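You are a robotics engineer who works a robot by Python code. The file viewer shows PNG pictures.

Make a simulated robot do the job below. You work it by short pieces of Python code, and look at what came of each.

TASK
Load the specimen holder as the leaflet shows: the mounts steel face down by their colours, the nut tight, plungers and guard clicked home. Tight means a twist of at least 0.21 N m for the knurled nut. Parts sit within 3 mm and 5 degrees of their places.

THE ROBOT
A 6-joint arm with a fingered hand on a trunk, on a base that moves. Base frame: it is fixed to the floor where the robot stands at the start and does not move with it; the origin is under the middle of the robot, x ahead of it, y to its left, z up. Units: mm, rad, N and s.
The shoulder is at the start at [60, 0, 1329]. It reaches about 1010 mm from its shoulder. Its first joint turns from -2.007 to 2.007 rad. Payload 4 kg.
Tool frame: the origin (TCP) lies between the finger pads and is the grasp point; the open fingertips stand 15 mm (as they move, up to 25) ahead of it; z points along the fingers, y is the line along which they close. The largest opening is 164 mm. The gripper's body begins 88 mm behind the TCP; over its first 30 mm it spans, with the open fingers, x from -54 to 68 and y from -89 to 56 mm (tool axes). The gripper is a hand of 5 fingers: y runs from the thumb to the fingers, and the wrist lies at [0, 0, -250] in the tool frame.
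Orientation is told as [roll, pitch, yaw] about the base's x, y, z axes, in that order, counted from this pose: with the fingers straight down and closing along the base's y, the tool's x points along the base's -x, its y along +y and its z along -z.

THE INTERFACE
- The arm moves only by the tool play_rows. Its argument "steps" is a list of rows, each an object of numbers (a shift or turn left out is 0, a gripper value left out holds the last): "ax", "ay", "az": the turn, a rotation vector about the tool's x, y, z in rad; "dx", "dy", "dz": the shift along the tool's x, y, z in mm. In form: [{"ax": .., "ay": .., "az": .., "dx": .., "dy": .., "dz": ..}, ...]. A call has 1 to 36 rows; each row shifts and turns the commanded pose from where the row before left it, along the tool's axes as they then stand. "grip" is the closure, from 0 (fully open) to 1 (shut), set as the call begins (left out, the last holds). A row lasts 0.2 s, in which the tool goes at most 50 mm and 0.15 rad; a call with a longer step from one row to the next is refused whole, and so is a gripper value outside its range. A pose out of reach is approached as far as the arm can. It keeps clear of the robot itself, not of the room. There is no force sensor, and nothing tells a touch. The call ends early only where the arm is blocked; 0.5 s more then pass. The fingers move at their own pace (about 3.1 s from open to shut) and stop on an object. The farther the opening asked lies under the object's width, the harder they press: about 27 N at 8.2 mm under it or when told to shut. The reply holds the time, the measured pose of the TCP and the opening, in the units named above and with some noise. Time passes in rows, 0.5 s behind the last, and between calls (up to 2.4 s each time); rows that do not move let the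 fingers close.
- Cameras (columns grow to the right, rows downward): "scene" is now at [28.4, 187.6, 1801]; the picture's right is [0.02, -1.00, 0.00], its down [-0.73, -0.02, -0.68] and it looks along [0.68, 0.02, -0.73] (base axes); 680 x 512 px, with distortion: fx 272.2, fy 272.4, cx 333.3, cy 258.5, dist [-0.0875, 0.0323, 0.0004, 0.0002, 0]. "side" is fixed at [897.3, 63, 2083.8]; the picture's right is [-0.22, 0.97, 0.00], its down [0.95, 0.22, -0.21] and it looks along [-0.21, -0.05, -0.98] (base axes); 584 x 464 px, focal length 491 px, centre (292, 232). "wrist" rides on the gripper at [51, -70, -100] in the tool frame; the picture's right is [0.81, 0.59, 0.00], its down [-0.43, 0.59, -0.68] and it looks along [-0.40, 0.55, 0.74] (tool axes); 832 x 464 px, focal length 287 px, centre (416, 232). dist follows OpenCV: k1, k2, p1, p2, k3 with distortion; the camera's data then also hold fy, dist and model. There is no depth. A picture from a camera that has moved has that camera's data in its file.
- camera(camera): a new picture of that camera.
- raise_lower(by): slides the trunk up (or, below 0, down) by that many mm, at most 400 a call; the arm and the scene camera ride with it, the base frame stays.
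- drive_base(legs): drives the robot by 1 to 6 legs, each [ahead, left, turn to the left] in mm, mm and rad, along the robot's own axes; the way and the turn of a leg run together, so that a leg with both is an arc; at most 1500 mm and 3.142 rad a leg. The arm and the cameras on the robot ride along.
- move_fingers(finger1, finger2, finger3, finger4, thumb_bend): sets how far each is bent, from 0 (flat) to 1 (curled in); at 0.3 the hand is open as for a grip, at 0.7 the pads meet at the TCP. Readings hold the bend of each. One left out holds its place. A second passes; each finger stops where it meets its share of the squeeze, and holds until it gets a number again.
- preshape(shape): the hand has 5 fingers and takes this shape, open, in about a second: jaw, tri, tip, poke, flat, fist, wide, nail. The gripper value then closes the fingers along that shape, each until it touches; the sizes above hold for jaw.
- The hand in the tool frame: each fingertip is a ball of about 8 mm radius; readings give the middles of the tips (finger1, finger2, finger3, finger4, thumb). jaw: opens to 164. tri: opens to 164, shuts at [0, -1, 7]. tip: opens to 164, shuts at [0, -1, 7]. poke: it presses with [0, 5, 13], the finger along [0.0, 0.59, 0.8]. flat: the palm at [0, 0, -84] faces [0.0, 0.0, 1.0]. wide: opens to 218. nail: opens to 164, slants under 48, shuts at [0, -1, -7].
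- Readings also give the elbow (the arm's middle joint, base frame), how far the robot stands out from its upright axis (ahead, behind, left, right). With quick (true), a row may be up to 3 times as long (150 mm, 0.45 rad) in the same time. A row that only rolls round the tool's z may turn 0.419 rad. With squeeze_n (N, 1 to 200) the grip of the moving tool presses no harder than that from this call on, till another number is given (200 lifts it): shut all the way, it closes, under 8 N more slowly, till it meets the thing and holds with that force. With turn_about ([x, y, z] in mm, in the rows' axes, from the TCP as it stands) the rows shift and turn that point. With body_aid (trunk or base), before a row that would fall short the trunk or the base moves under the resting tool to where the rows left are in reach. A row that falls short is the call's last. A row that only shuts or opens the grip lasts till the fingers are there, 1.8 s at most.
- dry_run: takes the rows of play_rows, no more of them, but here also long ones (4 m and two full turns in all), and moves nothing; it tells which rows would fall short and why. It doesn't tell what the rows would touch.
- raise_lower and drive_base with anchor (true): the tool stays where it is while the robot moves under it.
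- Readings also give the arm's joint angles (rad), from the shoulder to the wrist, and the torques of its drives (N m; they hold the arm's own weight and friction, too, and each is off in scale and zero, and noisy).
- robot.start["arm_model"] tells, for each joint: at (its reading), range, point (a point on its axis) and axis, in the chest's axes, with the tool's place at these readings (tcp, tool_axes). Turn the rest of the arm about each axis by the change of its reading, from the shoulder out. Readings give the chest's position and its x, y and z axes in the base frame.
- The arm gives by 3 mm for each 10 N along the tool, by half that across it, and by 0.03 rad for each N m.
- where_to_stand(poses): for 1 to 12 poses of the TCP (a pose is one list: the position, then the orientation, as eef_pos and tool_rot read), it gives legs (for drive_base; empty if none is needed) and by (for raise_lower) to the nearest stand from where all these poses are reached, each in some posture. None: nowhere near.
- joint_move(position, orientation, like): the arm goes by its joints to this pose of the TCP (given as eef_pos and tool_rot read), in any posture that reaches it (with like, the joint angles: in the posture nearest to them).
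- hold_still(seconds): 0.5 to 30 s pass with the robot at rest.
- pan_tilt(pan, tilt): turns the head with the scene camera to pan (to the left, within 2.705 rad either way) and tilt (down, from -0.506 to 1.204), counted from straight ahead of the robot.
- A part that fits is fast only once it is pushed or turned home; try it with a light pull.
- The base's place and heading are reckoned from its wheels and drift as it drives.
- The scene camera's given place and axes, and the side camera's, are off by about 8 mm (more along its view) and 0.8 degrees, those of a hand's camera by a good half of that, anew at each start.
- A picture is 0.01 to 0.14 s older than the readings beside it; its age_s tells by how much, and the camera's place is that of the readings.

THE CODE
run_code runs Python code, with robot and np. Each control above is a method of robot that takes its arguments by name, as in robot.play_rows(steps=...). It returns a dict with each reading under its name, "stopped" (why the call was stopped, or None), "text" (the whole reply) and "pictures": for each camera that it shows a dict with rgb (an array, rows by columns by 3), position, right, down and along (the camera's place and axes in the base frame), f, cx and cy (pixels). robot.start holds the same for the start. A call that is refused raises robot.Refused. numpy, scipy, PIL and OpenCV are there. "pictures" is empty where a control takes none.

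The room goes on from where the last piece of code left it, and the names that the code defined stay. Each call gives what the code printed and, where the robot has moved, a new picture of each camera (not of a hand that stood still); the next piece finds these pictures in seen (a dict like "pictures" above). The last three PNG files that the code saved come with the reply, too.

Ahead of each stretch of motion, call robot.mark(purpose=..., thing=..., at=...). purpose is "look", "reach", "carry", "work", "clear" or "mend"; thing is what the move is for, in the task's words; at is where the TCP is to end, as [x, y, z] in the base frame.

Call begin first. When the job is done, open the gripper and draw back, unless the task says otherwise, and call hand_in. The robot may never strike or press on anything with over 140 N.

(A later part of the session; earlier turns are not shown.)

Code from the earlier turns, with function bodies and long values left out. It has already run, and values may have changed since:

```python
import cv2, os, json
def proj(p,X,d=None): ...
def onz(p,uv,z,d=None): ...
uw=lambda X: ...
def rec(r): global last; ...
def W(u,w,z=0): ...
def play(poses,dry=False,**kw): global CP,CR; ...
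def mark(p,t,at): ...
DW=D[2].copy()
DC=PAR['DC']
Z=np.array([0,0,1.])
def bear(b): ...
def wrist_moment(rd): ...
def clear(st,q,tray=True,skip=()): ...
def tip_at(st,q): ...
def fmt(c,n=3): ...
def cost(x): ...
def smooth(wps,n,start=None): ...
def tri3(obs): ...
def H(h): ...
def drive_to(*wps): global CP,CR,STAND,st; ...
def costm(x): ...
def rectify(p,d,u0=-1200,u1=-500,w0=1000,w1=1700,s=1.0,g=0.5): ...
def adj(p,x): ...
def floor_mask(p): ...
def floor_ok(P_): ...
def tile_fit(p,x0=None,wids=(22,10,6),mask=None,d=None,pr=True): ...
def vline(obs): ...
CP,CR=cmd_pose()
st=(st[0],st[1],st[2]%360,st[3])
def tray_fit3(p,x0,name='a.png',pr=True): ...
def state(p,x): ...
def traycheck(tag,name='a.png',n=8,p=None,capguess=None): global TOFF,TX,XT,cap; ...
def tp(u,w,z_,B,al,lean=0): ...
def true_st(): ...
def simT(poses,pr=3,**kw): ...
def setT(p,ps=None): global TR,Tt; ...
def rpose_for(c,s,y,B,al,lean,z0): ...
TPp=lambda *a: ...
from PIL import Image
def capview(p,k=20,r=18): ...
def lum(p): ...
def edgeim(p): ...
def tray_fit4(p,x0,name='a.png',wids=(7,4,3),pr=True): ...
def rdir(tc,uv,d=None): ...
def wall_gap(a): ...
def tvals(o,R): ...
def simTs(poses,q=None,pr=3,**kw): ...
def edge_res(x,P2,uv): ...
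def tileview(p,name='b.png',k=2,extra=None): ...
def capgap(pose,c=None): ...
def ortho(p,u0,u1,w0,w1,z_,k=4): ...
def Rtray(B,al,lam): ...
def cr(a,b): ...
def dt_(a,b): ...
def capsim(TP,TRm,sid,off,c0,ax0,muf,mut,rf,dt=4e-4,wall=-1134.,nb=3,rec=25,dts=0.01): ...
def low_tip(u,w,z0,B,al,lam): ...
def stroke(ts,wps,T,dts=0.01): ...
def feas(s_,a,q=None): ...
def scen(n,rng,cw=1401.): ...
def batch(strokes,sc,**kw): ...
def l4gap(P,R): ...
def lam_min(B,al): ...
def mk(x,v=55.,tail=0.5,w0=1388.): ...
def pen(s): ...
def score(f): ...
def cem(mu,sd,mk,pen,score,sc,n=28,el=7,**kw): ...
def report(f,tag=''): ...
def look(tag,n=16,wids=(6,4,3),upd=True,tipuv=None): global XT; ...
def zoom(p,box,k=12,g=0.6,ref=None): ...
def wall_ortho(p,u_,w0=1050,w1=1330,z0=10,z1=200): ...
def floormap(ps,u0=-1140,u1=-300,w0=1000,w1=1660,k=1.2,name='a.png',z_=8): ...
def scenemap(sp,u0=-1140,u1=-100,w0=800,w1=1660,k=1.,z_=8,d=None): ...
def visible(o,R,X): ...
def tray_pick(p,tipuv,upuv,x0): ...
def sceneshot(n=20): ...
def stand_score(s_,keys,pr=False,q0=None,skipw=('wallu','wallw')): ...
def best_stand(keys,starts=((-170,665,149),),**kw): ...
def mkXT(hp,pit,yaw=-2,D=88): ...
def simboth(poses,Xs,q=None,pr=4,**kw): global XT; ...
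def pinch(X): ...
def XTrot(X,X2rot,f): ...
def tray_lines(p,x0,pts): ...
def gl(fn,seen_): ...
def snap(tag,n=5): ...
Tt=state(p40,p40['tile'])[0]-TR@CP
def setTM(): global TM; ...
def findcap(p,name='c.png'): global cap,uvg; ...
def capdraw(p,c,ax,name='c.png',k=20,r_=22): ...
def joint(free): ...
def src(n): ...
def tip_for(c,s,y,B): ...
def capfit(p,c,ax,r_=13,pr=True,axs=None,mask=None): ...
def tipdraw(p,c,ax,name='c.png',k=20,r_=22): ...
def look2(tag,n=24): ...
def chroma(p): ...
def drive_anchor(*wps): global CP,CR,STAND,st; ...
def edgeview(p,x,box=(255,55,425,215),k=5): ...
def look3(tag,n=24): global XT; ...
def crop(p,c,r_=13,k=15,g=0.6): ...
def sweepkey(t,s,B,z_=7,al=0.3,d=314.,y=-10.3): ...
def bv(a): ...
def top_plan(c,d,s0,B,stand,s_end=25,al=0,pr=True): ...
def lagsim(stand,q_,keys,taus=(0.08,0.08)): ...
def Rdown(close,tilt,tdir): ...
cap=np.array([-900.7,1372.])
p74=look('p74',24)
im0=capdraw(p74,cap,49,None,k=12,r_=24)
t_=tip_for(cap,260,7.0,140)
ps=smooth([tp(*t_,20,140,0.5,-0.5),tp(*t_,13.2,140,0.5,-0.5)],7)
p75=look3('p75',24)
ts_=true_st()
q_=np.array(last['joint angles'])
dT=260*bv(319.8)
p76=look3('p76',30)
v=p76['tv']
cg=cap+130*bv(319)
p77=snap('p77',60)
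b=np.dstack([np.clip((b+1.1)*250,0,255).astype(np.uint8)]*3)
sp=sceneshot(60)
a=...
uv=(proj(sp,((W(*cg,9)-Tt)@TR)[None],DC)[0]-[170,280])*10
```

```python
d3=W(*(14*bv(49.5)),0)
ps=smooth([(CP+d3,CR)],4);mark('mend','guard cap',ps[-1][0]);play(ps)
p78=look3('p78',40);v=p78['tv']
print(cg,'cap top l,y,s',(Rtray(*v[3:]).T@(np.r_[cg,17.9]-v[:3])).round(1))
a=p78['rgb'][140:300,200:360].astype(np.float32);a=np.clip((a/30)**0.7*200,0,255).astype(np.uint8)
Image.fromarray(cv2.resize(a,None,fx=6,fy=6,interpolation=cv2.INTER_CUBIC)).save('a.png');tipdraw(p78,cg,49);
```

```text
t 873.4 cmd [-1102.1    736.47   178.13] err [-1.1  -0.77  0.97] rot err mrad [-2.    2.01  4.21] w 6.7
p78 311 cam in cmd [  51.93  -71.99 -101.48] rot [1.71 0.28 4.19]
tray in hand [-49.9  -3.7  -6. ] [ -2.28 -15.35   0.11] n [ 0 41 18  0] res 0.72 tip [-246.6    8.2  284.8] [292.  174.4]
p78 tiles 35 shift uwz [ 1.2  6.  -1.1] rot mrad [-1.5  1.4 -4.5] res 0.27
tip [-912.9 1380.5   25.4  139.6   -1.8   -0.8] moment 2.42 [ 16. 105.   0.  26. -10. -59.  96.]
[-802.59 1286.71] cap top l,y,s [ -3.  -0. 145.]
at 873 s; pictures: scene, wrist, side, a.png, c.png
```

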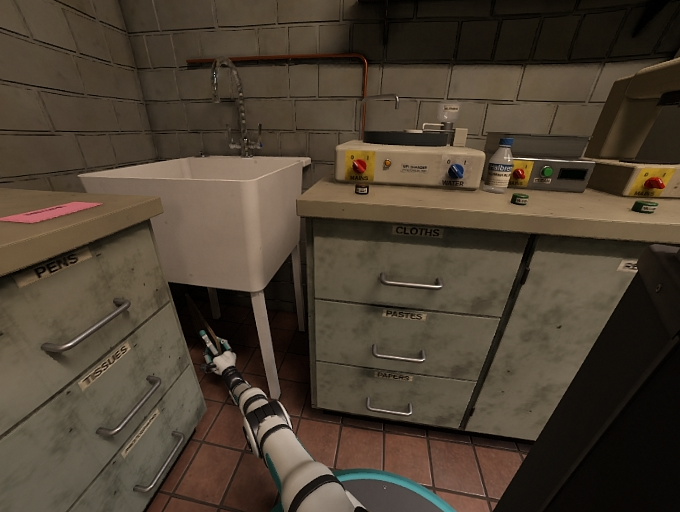

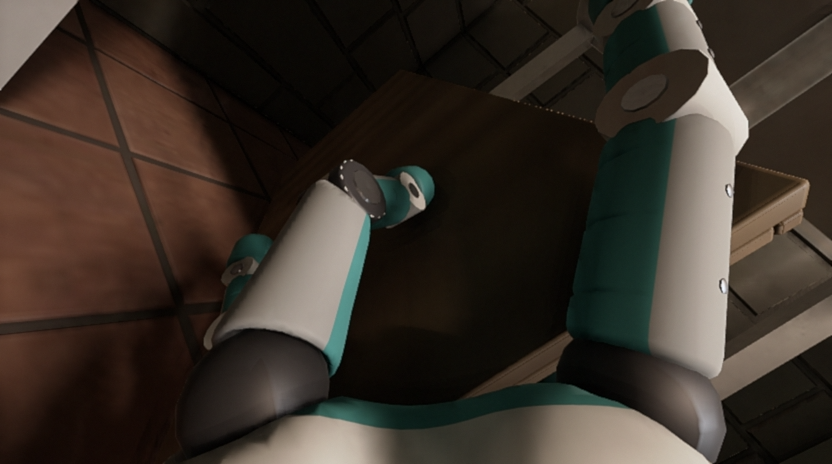

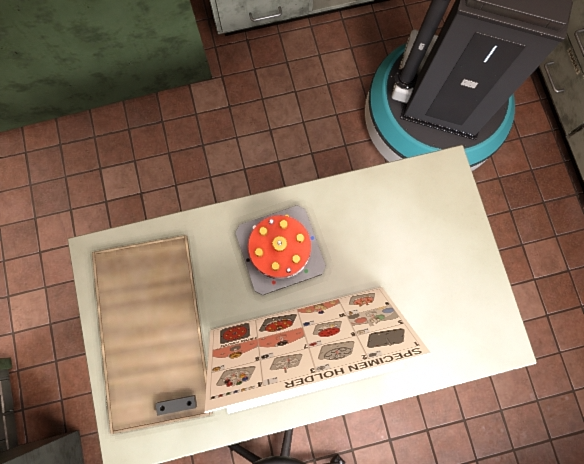

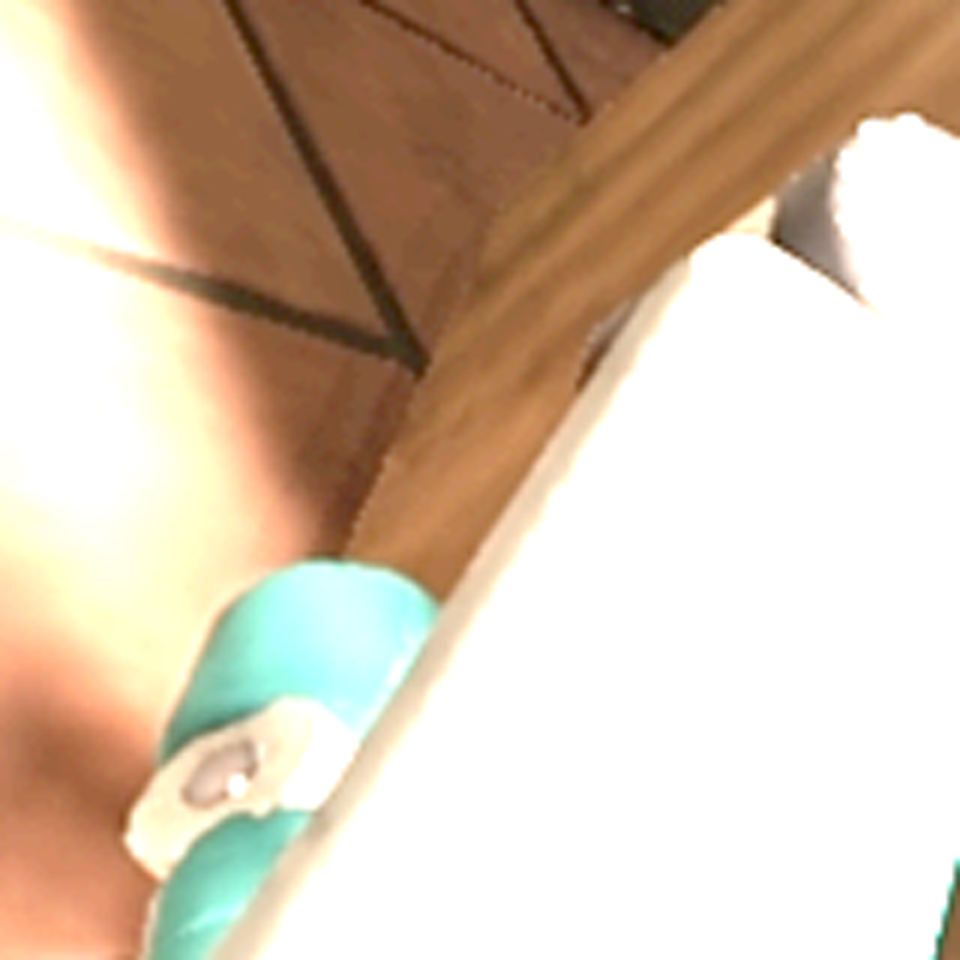

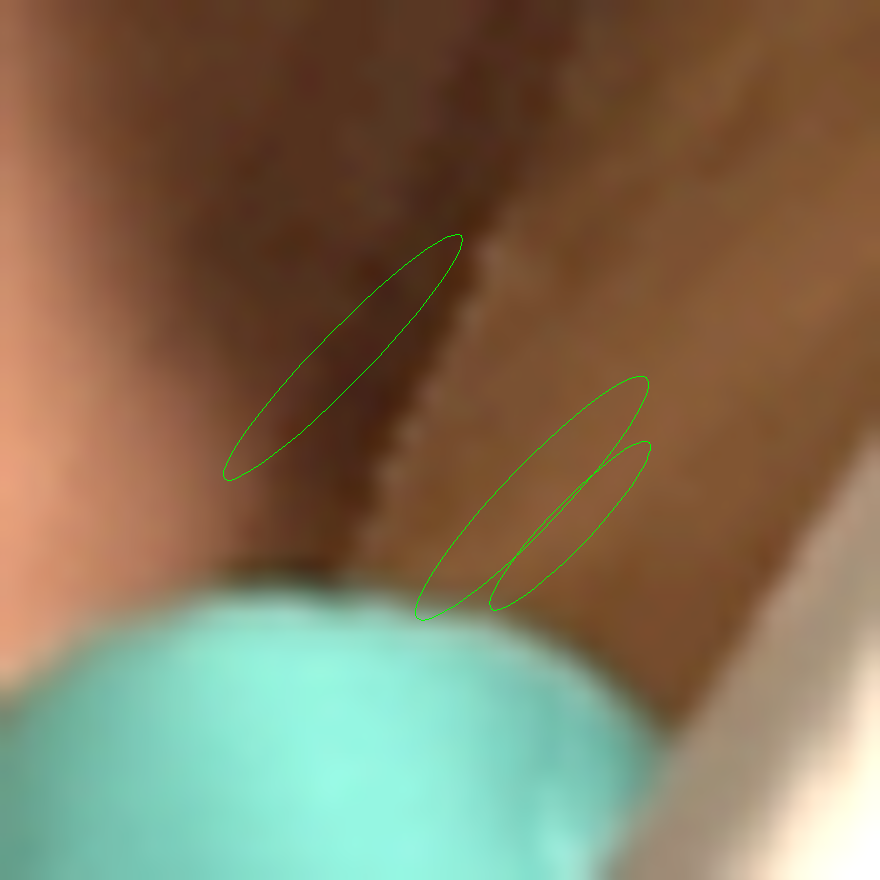

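```python
Image.fromarray(zoom(p78,(240,40,832,300),2.8,0.5)).save('a.png');Image.fromarray(zoom(p77,(240,40,832,300),2.8,0.5)).save('b.png')
for p,x0 in ((p77,p76['XT']),(p78,p75['XT'])):
    x_=tray_fit6(p,x0,wids=(10,6,4,3),name='c.png');XT=x_;v=tvals(*state(p,p['tile']));p['XT']=x_;p['tv']=v;print(v.round(1),(Rtray(*v[3:]).T@(np.r_[cg,17.9]-v[:3])).round(1))
```

```text
tray in hand [-50.2  -2.5  -6.2] [ -2.31 -16.53  -1.99] n [ 7 37 29 14] res 0.42 tip [-252.4   15.4  280.4] [292.6 181.1]
[-912.4 1374.8   18.   139.1   -0.4   -3.1] [  0.5   5.4 140.7]
tray in hand [-49.8  -4.3  -6.1] [ -0.86 -16.46   0.65] n [ 8 42 30 36] res 0.53 tip [-252.    -1.5  281.1] [283.7 173. ]
[-917.2 1371.8   19.   141.1   -0.7   -0.5] [  0.5   5.8 142.7]
at 873 s; pictures: a.png, b.png, c.png
```

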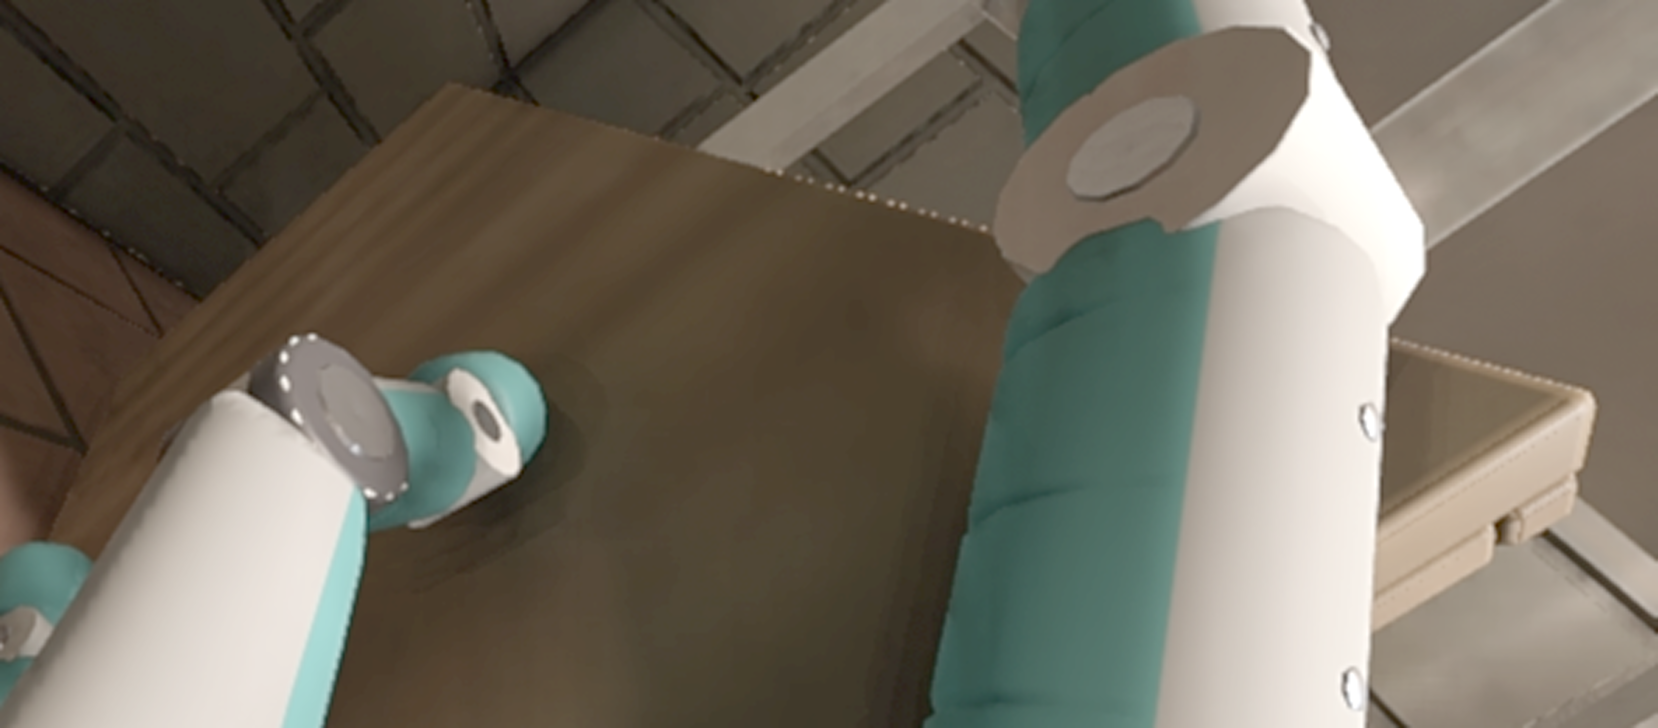

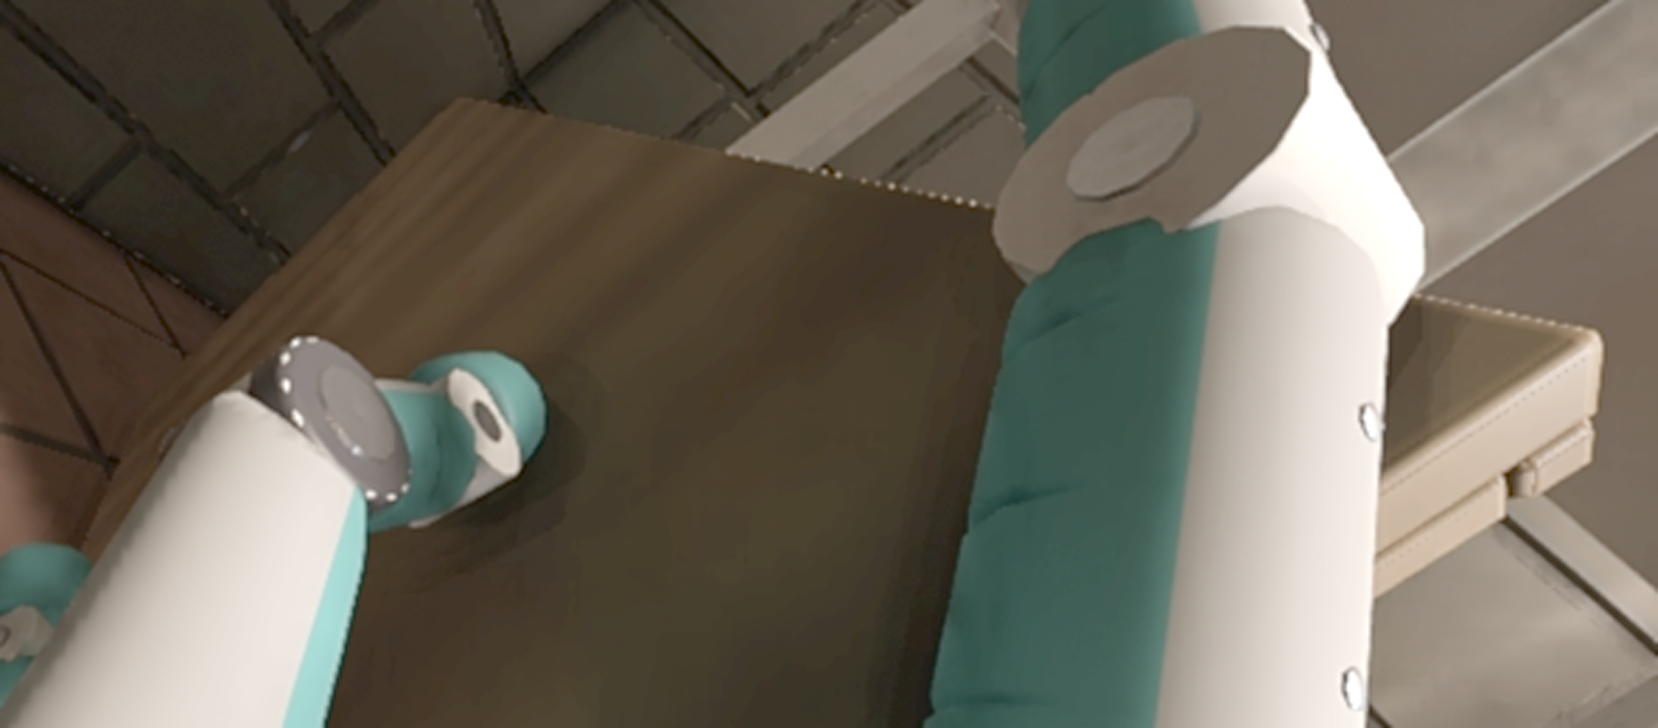

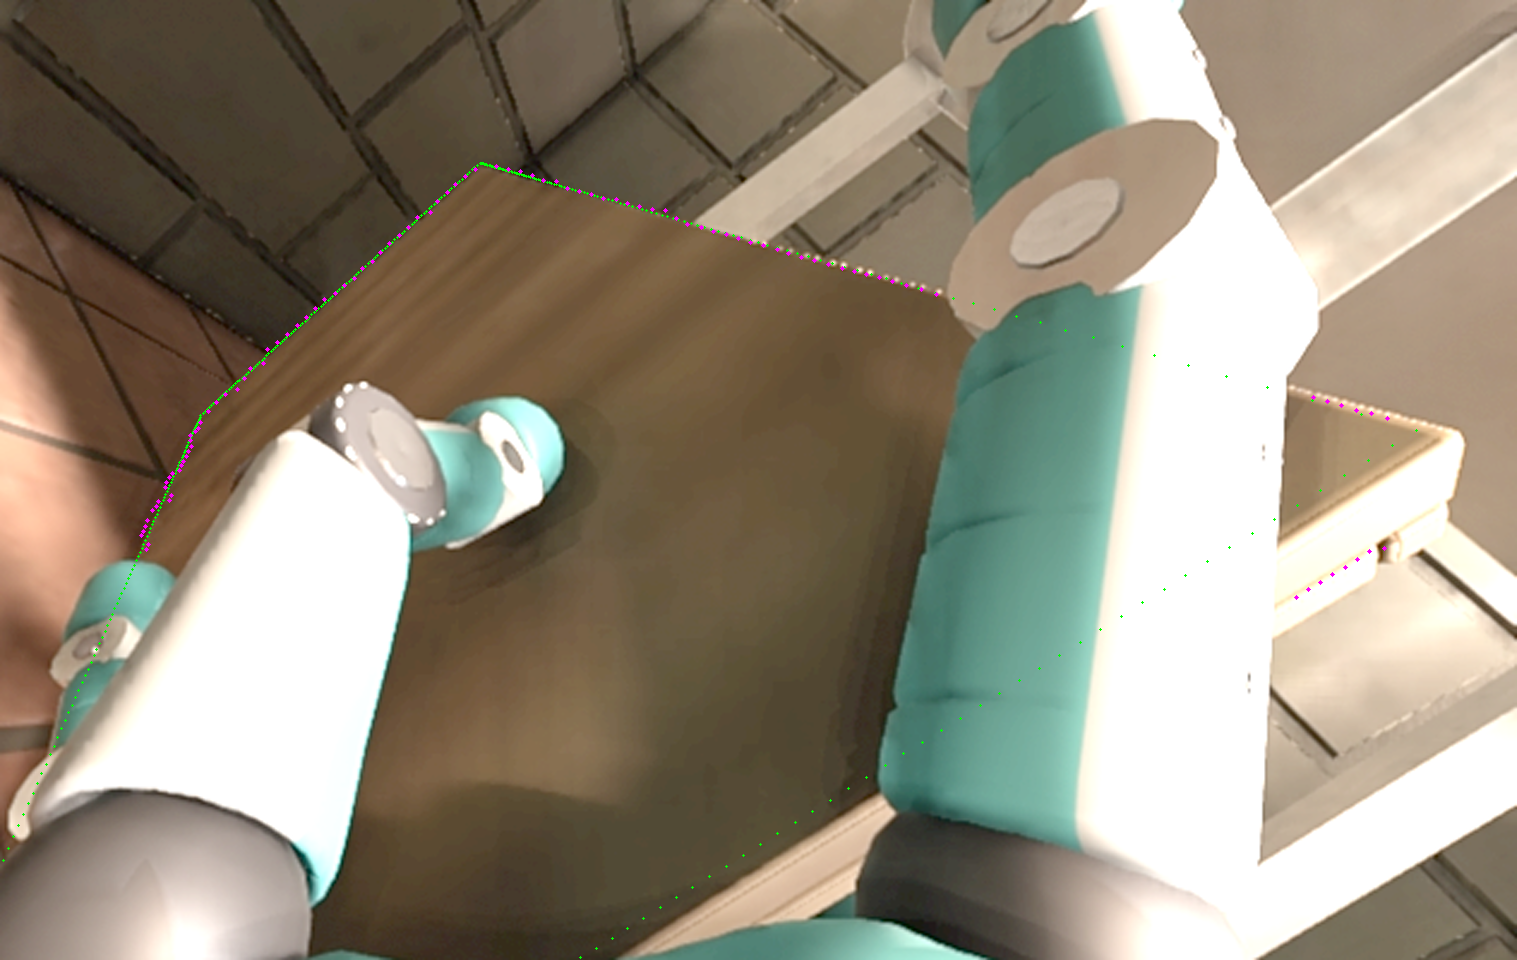

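```python
ps=smooth([(CP+W(0,0,10),CR),(CP+W(*(9*bv(51)),16),CR)],5);mark('mend','guard cap',ps[-1][0]);play(ps)
XT[4]=np.radians(-17.3)
p79=look('p79',40,wids=(8,5,3));findcap(p79,'b.png');v=p79['tv']
print(cg,'cap top l,y,s',(Rtray(*v[3:]).T@(np.r_[cg,17.9]-v[:3])).round(1));tipdraw(p79,cg,49);
```

```text
t 875.3 cmd [-1100.21   745.26   194.13] err [ 0.61  0.64 -0.83] rot err mrad [-2.5  -6.16  1.94] w 6.7
p79 312 cam in cmd [  52.03  -69.09 -100.01] rot [  2.93 -12.51   1.36]
tray in hand [-50.4  -4.2  -6.5] [ -0.99 -17.41   0.73] n [ 6 42 29 34] res 0.48 tip [-257.2   -1.   277.2] [281.1 176.4]
p79 tiles 34 shift uwz [ 1.5  2.6 -1. ] rot mrad [-2.8  2.1 -4.4] res 0.29
tip [-906.4 1376.4   23.8  141.     1.    -0.5] lowest 23.8 moment 3.9 [ 17. 100.   0.  33. -11. -61.  97.] [  0.9 -36.    0.6 -15.1   0.5  -3.7  -0. ]
blue 7.5 (np.int64(253), np.int64(227))
cap [-788.  1289.4] [255.  236.5] l,y,s [-17.5   6.9 146.4]
[-802.59 1286.71] cap top l,y,s [ -8.4  -4.3 137. ]
at 875 s; pictures: scene, wrist, side, a.png, b.png, c.png
```

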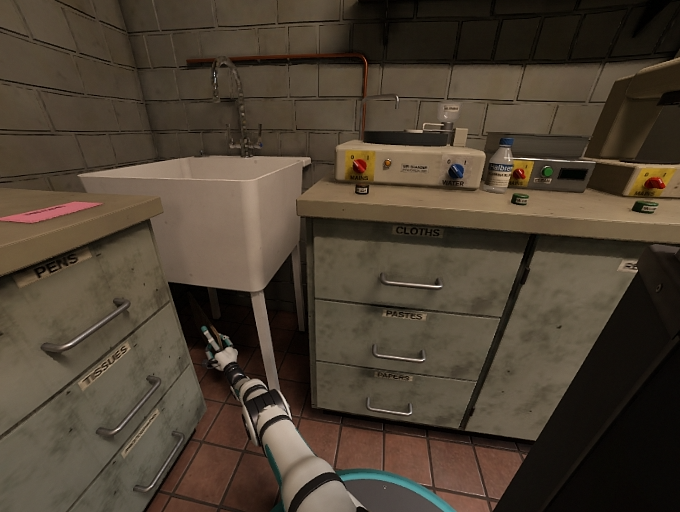

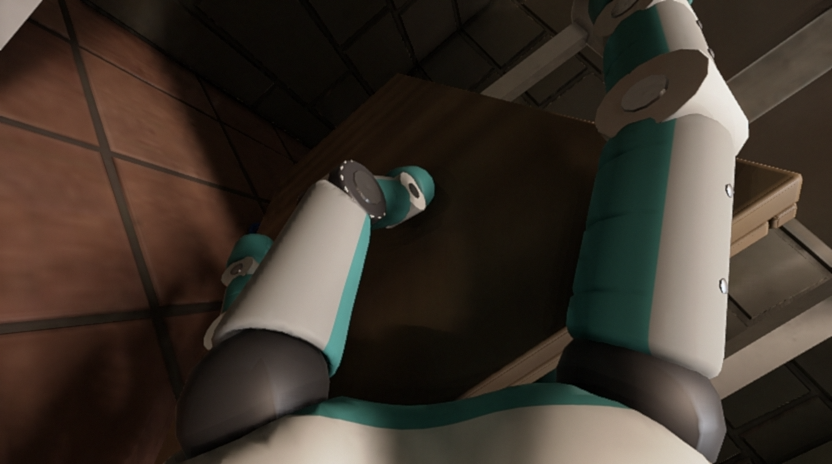

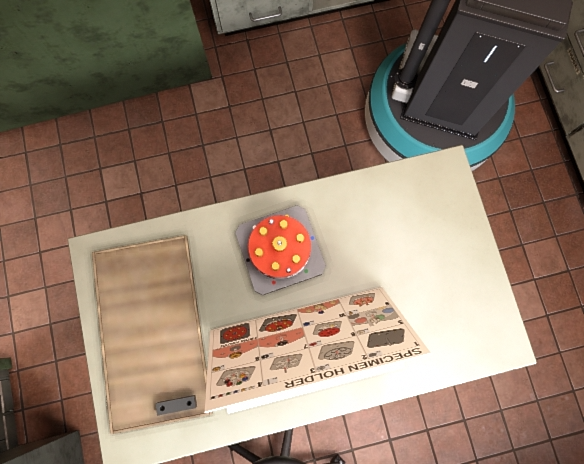

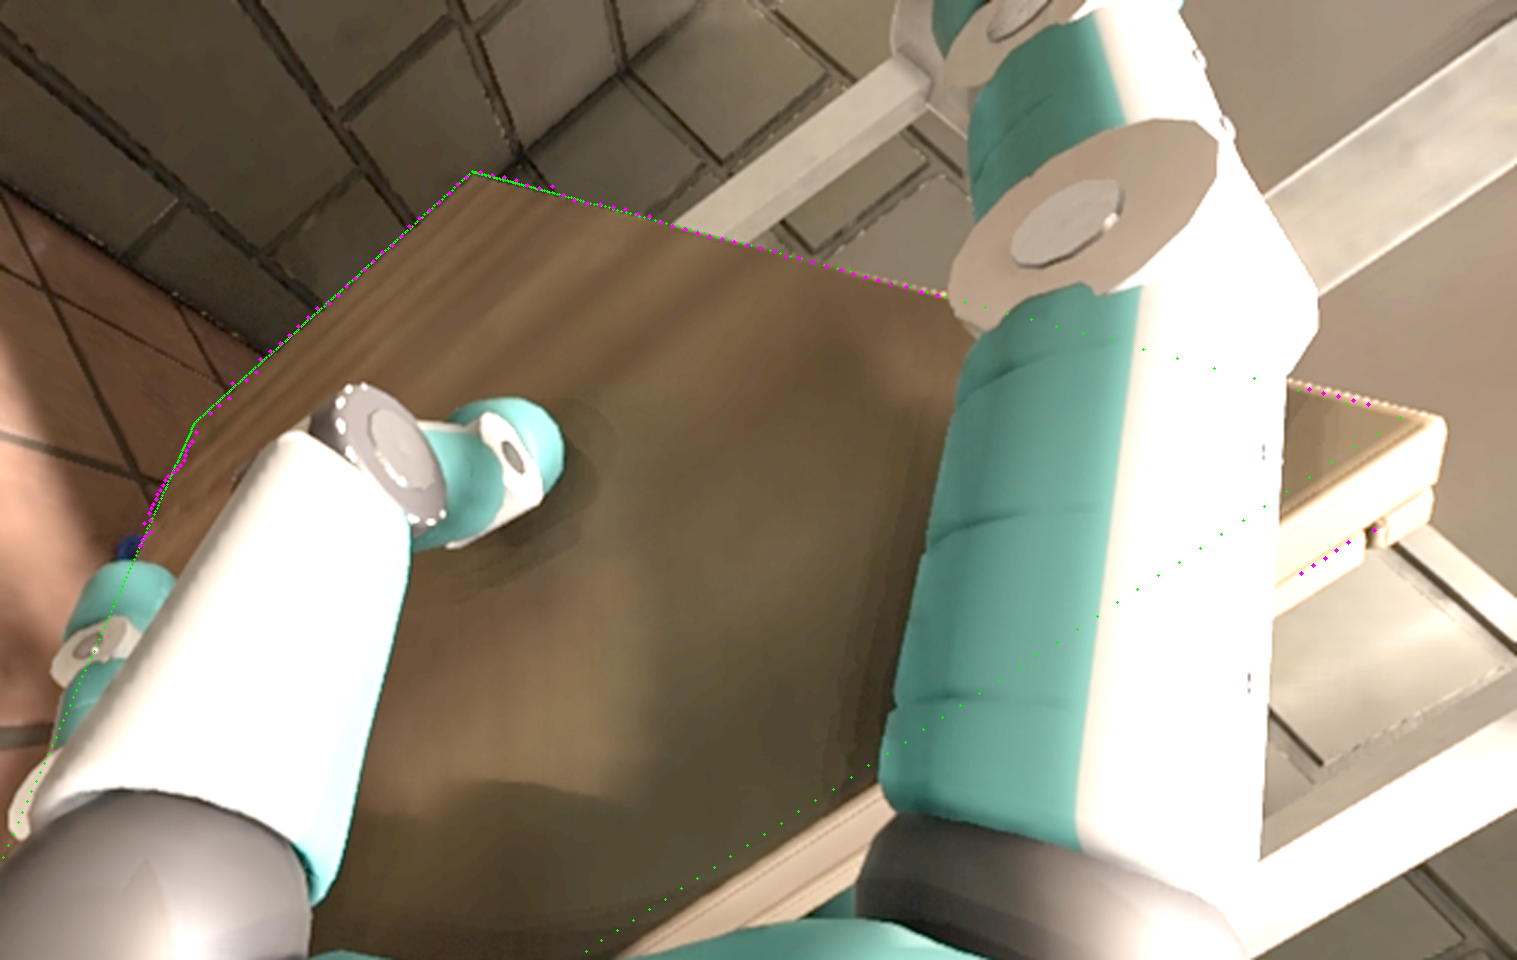

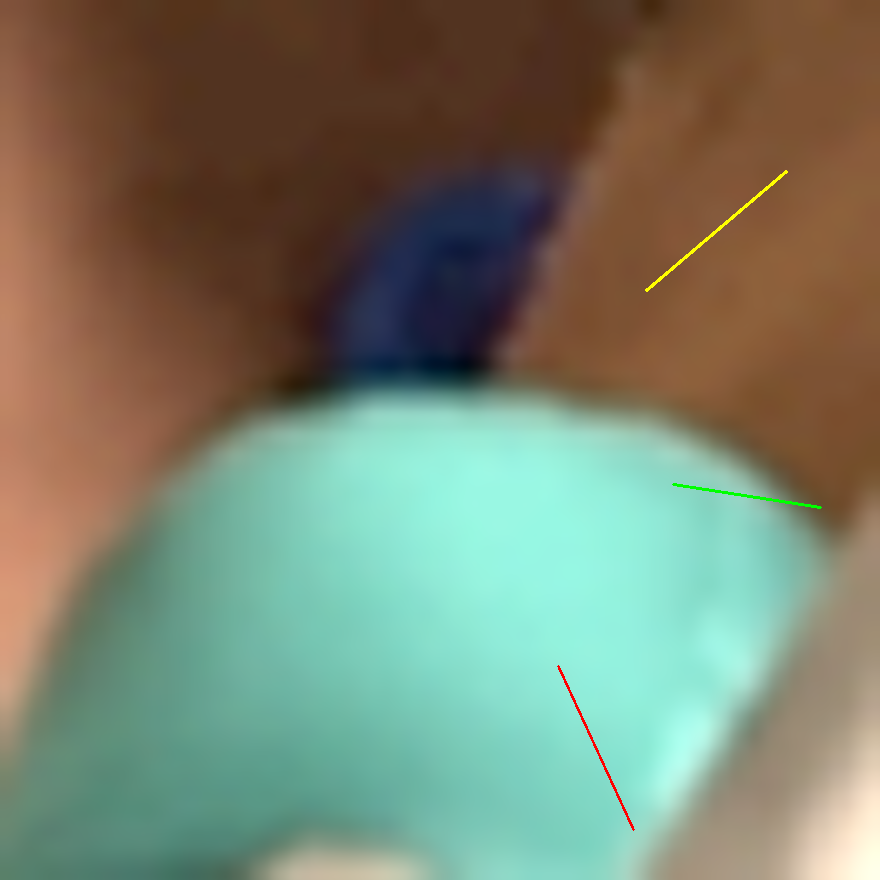

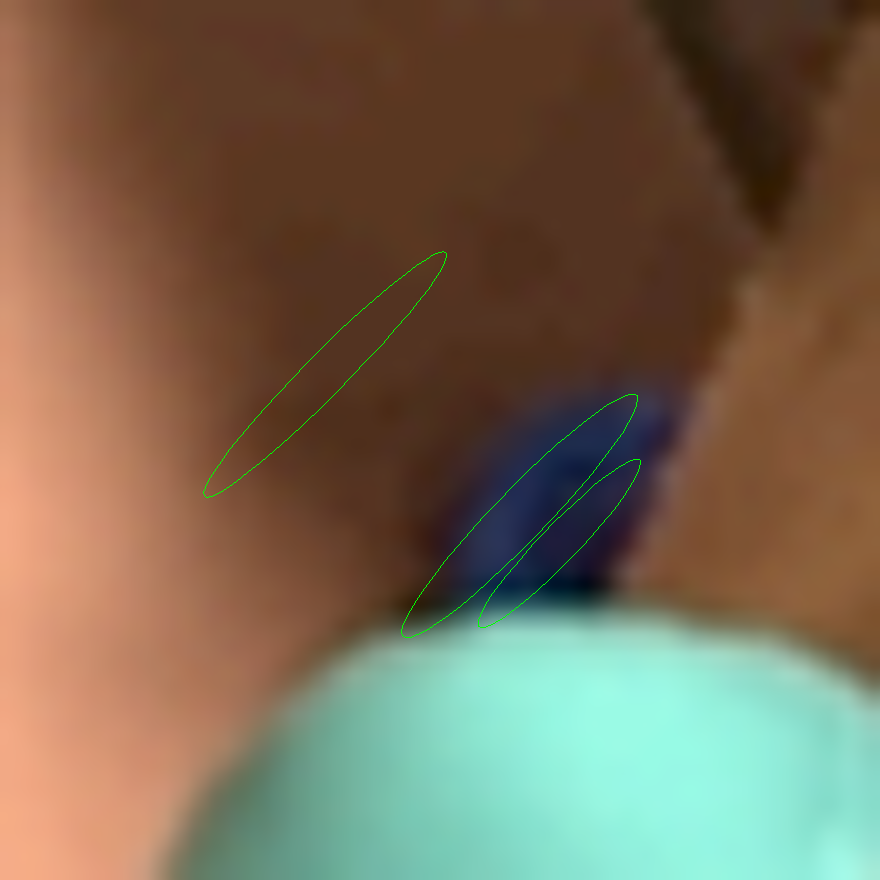

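```python
qa=adj(p79,p79['tile']);uv0=proj(qa,W(*cg,8.95)[None],DW)[0].astype(int)-22
E=uw(onz(qa,uv0+np.array([580,535])/20,8.95,DW))[:2];print('open end centre',E)
def capdraw2(p,E,ax,k=14,r_=16,c0=None,g=0.6):
    qa=adj(p,p['tile']);a_=bear(ax);C=W(*E,8.95);e1=np.cross(a_,Z);uv=proj(qa,(C if c0 is None else W(*c0,8.95))[None],DW)[0].astype(int)
    a=p['rgb'][uv[1]-r_:uv[1]+r_,uv[0]-r_:uv[0]+r_];im=np.ascontiguousarray(cv2.resize(np.clip((a/np.percentile(a[:r_,:,0],60))**g*170,0,255).astype(np.uint8),None,fx=k,fy=k,interpolation=cv2.INTER_CUBIC));t=np.linspace(0,2*np.pi,50)[:,None]
    for s_,rr in ((0,8.95),(0,4.5),(12.3,8.95)):
        e=(proj(qa,C+a_*s_+rr*(e1*np.cos(t)+Z*np.sin(t)),DW)-(uv-r_))*k;cv2.polylines(im,[e.astype(np.int32)],True,(0,255,0),1)
    return im
Image.fromarray(np.hstack([capdraw2(p79,E,ax,k=13) for ax in (60,70,80,90)])).save('c.png')
```

```text
open end centre [-798.62 1294.13]
at 875 s; pictures: c.png
```

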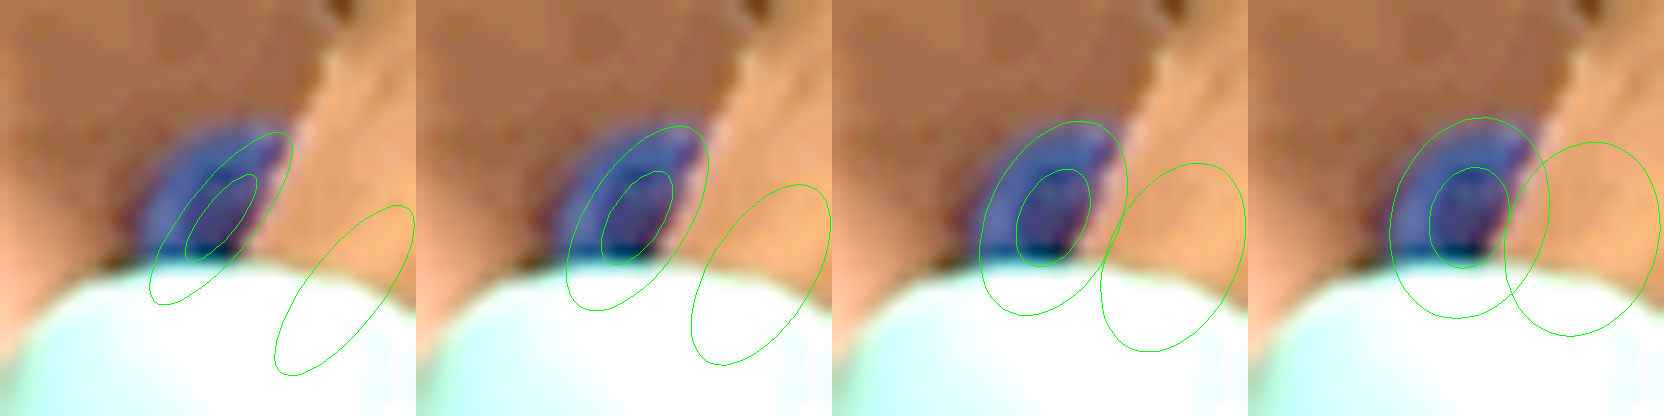

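```python
setT(p79,[p76,p78,p79]);ts_=true_st();qn=np.array(last['joint angles']);print(np.round(ts_,1))
cap=np.array([-797.,1301.5])
for B in (139,141,143):
  for al in (6,9):
    keys=[(*tip_for(cap,-3,-17,B),26,B,al,0),(*(np.array([-801.,1286])-13*bv(B-90)),30,B,al,0),(*(np.array([-801.,1286])-13*bv(B-90)),5,B,al,0),(*(np.array([-790.,1322])-13*bv(B-90)),5,B,al,0)]
    print(B,al,stand_score(ts_,keys,B==141))
```

```text
[ 45.5 500.5 149.2 471.8]
139 6 (-5, 'j6', '')
139 9 (3, 'hand', 'rear')
[-784. 1313.   26.  141.    6.    0.] [ 22.  74.  83. -14. -79.  95.] e0 hand-l1 21 hand-rear 63 wrist-l1 63
[-809. 1276.   30.  141.    6.    0.] [ 17.  73.  86. -10. -80.  93.] e0 hand-rear 20 hand-l1 60 wrist-l1 99
[-809. 1276.    5.  141.    6.    0.] [ 17.  77.  83. -10. -81.  93.] e0 hand-rear 20 hand-l1 60 hand-floor 97
[-798. 1312.    5.  141.    6.    0.] [ 20.  78.  78. -13. -78.  95.] e0 hand-l1 31 hand-rear 52 wrist-l1 63
141 6 (-4, 'j6', '')
[-784. 1313.   26.  141.    9.    0.] [ 21.  71.  84. -15. -74.  96.] e0 hand-l1 22 wrist-l1 57 hand-rear 62
[-809. 1276.   30.  141.    9.    0.] [ 17.  69.  87. -10. -75.  93.] e0 hand-rear 17 hand-l1 63 wrist-l1 94
[-809. 1276.    5.  141.    9.    0.] [ 17.  73.  85. -10. -76.  93.] e0 hand-rear 17 hand-l1 63 wrist-l1 94
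[-798. 1312.    5.  141.    9.    0.] [ 20.  74.  80. -14. -73.  95.] e0 hand-l1 34 hand-rear 53 wrist-l1 58
141 9 (18, 'hand', 'rear')
143 6 (-3, 'j6', '')
143 9 (7, 'hand', 'l1')
at 875 s; pictures: none, as the robot has not moved
```

```python
E0=np.array([-798.8,1293.9]);v=p79['tv']
hov=(-809.1,1277.,27,141.2,8.5,-0.3)
ps=smooth([tp(-865,1335,38,141.2,4.5,-0.3),tp(-822,1291,36,141.2,8,-0.3),tp(*hov)],8);simTs(ps,pr=1)
mark('mend','guard cap',ps[-1][0]);play(ps)
p80=look('p80',30,wids=(8,5,3));tileview(p80)
```

```text
0 [-903. 1373.   26.] [ 17.  99.  36. -10. -62.  96.]  wrist-l1 42 fore-l1 58 hand-l1 61
1 [-894. 1364.   30.] [ 17.  93.  46. -10. -65.  96.]  wrist-l1 41 hand-l1 57 fore-l1 57
2 [-880. 1350.   36.] [ 17.  86.  57. -11. -68.  95.]  wrist-l1 43 hand-l1 52 fore-l1 59
3 [-861. 1331.   38.] [ 17.  80.  67. -11. -70.  95.]  wrist-l1 50 hand-rear 51 hand-l1 52
4 [-842. 1311.   39.] [ 17.  75.  76. -11. -72.  94.]  hand-rear 36 hand-l1 58 wrist-l1 63
5 [-824. 1294.   37.] [ 17.  71.  82. -11. -74.  94.]  hand-rear 24 hand-l1 62 wrist-l1 77
6 [-813. 1281.   30.] [ 17.  70.  86. -11. -75.  93.]  hand-rear 19 hand-l1 63 wrist-l1 88
7 [-809. 1277.   27.] [ 17.  70.  87. -11. -76.  93.]  hand-rear 19 hand-l1 61 wrist-l1 93
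worst (19.42639891362478, 'hand', 'rear')
t 878.1 cmd [-993.03  708.4   241.44] err [-0.57  0.    0.26] rot err mrad [3.94 3.14 4.79] w 6.8
p80 313 cam in cmd [  50.6   -68.6  -100.33] rot [ 3.85 -1.12 -2.49]
tray in hand [-49.9  -3.3  -5.2] [ -1.03 -17.75   0.84] n [ 6 42 29 26] res 0.61 tip [-258.3   -0.2  277.3] [281.  177.1]
p80 tiles 38 shift uwz [ 0.  4. -1.] rot mrad [-2.   1.7 -5.2] res 0.19
tip [-810.8 1281.9   29.2  141.2    8.6   -0.4] lowest 29.2 moment 3.94 [ 17.  70.   0.  87. -11. -76.  93.] [  1.5 -33.2   0.9 -11.5   0.4  -3.9   0. ]
at 878 s; pictures: scene, wrist, side, a.png, b.png
```

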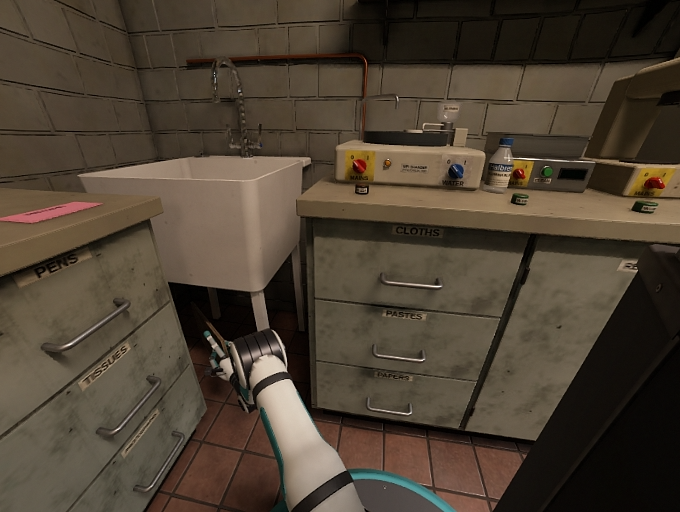

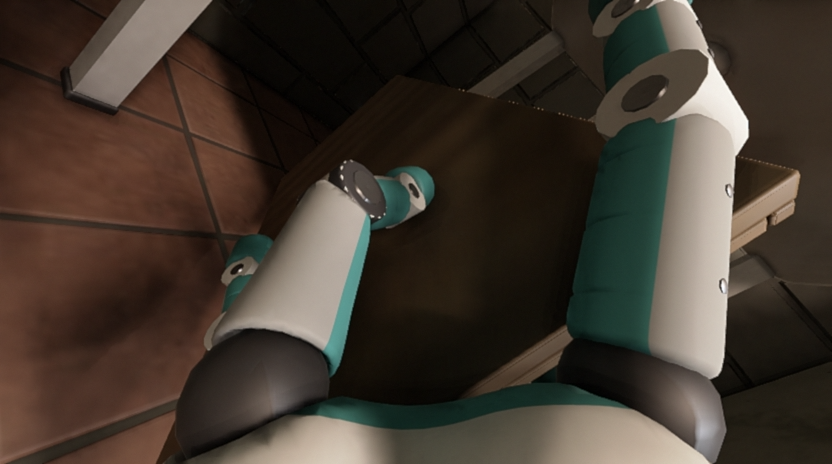

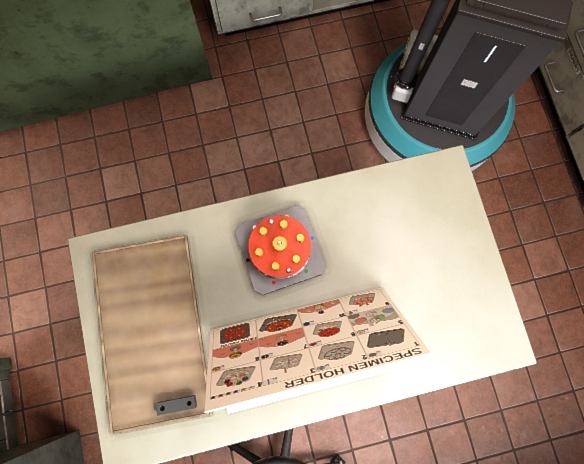

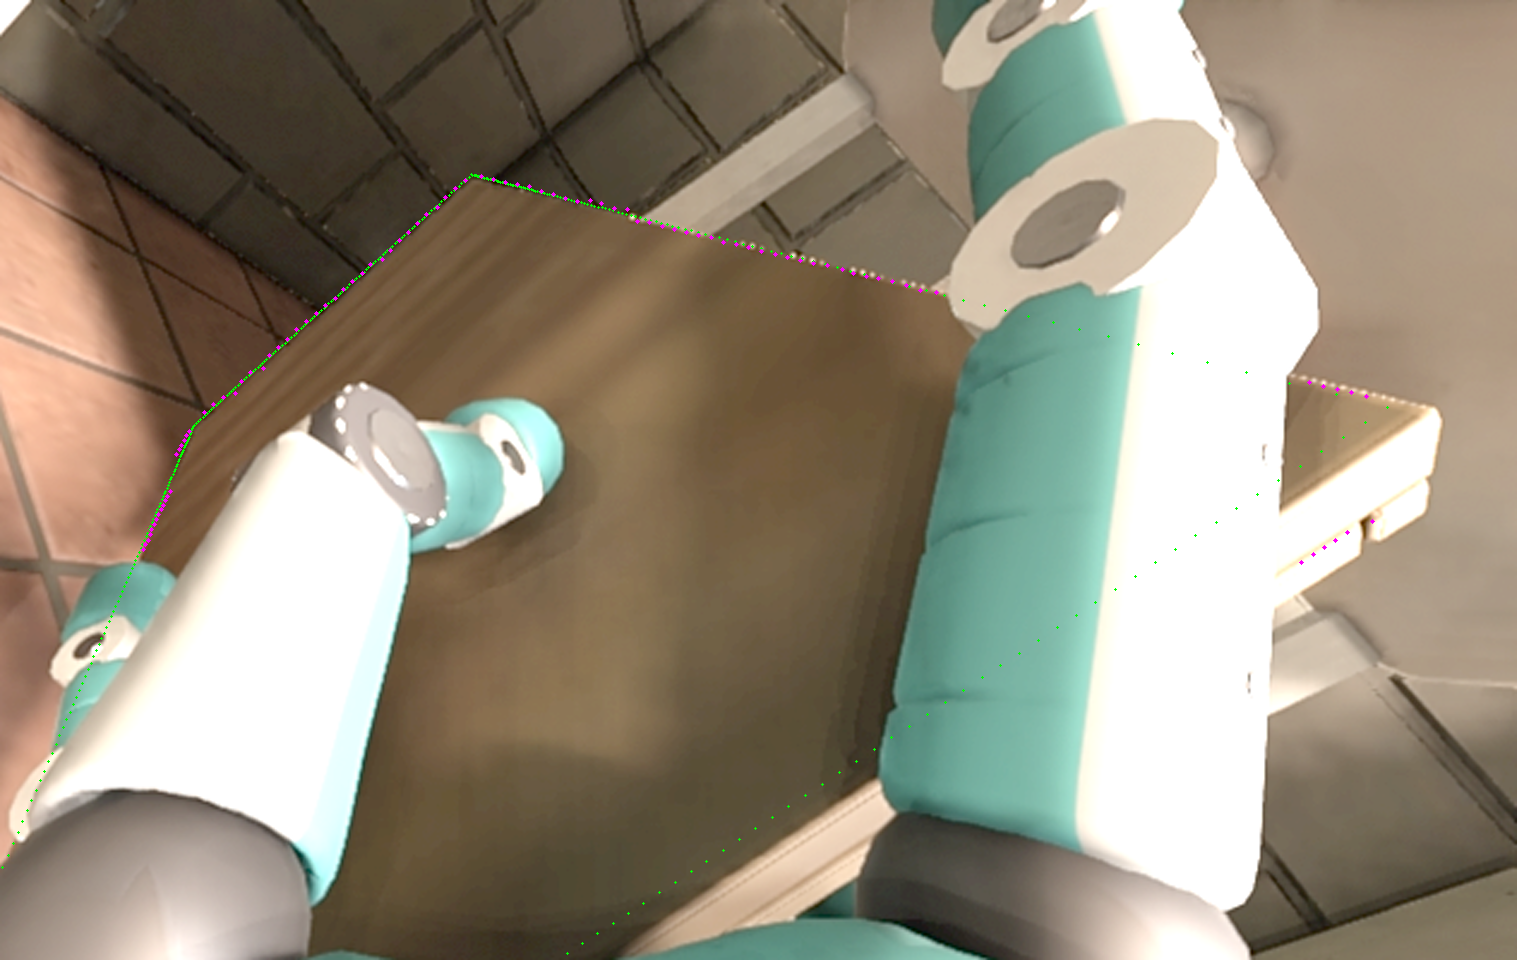

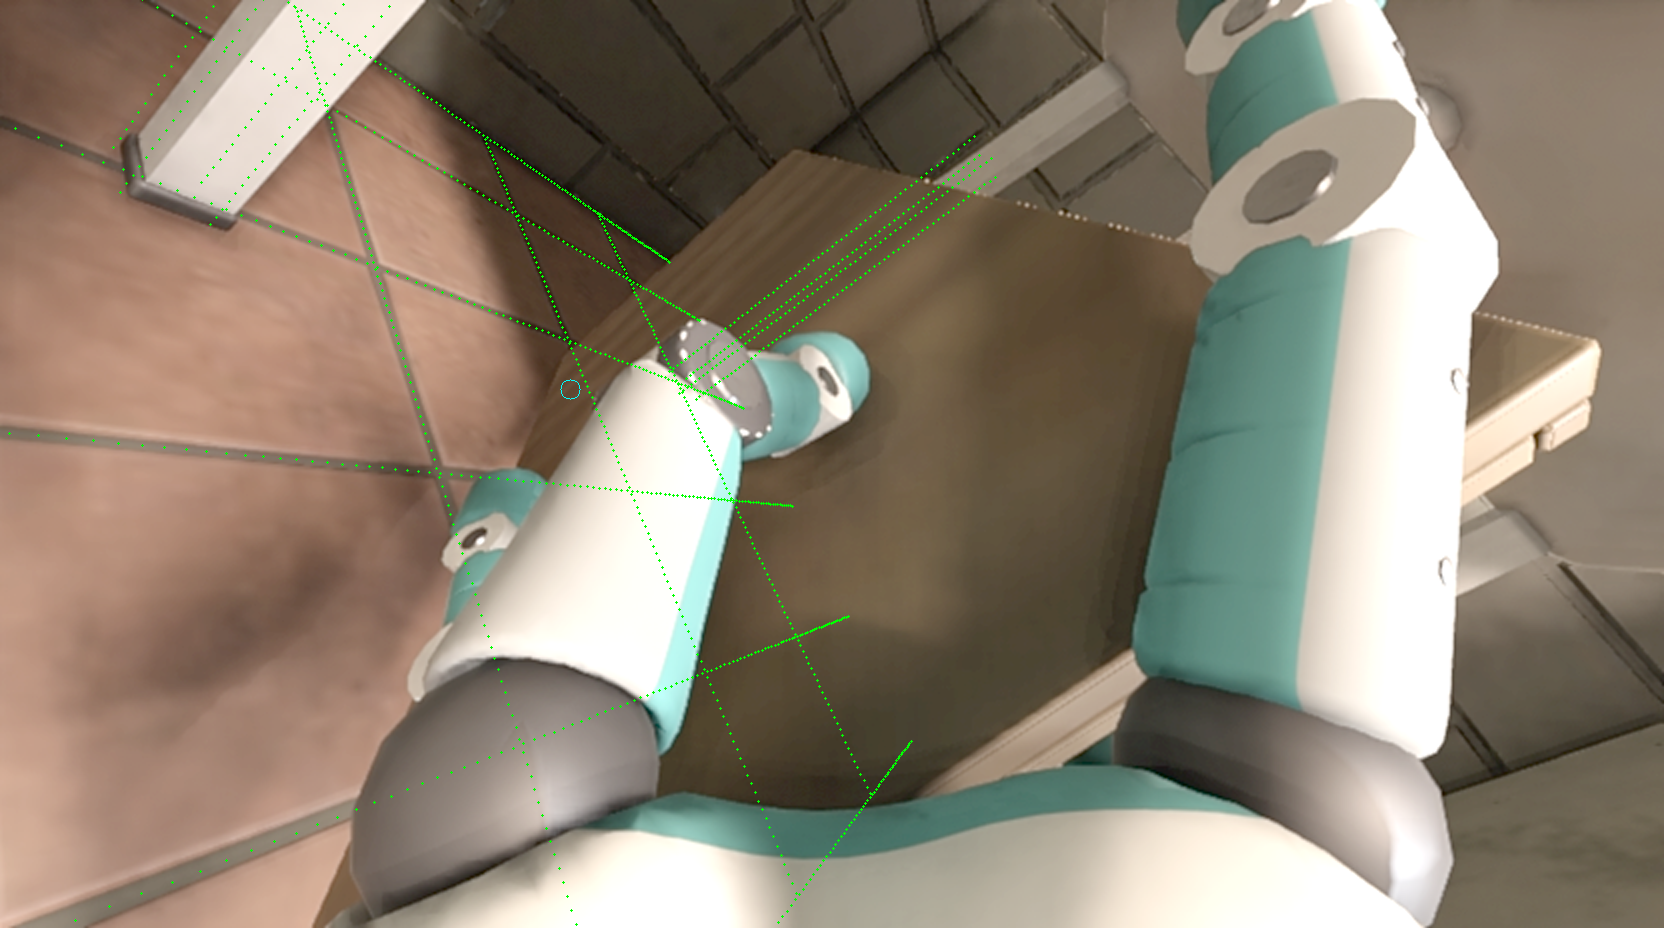

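```python
setT(p80)
ps=smooth([tp(-809.3,1276.8,21,141.2,8.5,-0.3),tp(-809.3,1276.8,6,141.2,8.5,-0.3)],5);simTs(ps,pr=4)
mark('mend','guard cap',ps[-1][0]);play(ps)
p81=look3('p81',40);v=p81['tv']
def rcorner(v,h=0): return v[:3]+Rtray(*v[3:])@[h,13,0]
rc=rcorner(v,8);d=rc[:2]-E0;print(rc,'axial',d@bv(81),'e',d@bv(171))
Image.fromarray(edgeview(p81,XT)).save('a.png')
```

```text
0 [-810. 1280.   28.] [ 17.  70.  87. -11. -76.  93.]  hand-rear 19 hand-l1 61 wrist-l1 91
4 [-809. 1277.    6.] [ 17.  73.  85. -10. -78.  93.]  hand-rear 18 hand-l1 62 wrist-l1 94
worst (18.554428743284042, 'hand', 'rear')
t 879.6 cmd [-989.06  704.88  217.89] err [-1.04  0.22 -1.39] rot err mrad [ 2.11 -2.35  3.14] w 6.8
p81 314 cam in cmd [ 51.15 -70.36 -99.65] rot [ 3.38 -4.99 -2.86]
tray in hand [-49.8  -3.3  -5.2] [ -1.03 -17.93   0.95] n [ 0 39 27  0] res 0.43 tip [-259.1   -0.6  276.7] [280.4 177.4]
p81 tiles 38 shift uwz [ 0.   4.7 -1.7] rot mrad [-2.7  1.2 -4.4] res 0.19
tip [-809.8 1275.1    3.1  141.2    8.9   -0.2] moment 3.96 [ 17.  73.   0.  85. -10. -78.  93.]
[-802.69 1286.     11.  ] axial -8.411626243823296 e 2.603440657859939
at 880 s; pictures: scene, wrist, side, a.png
```

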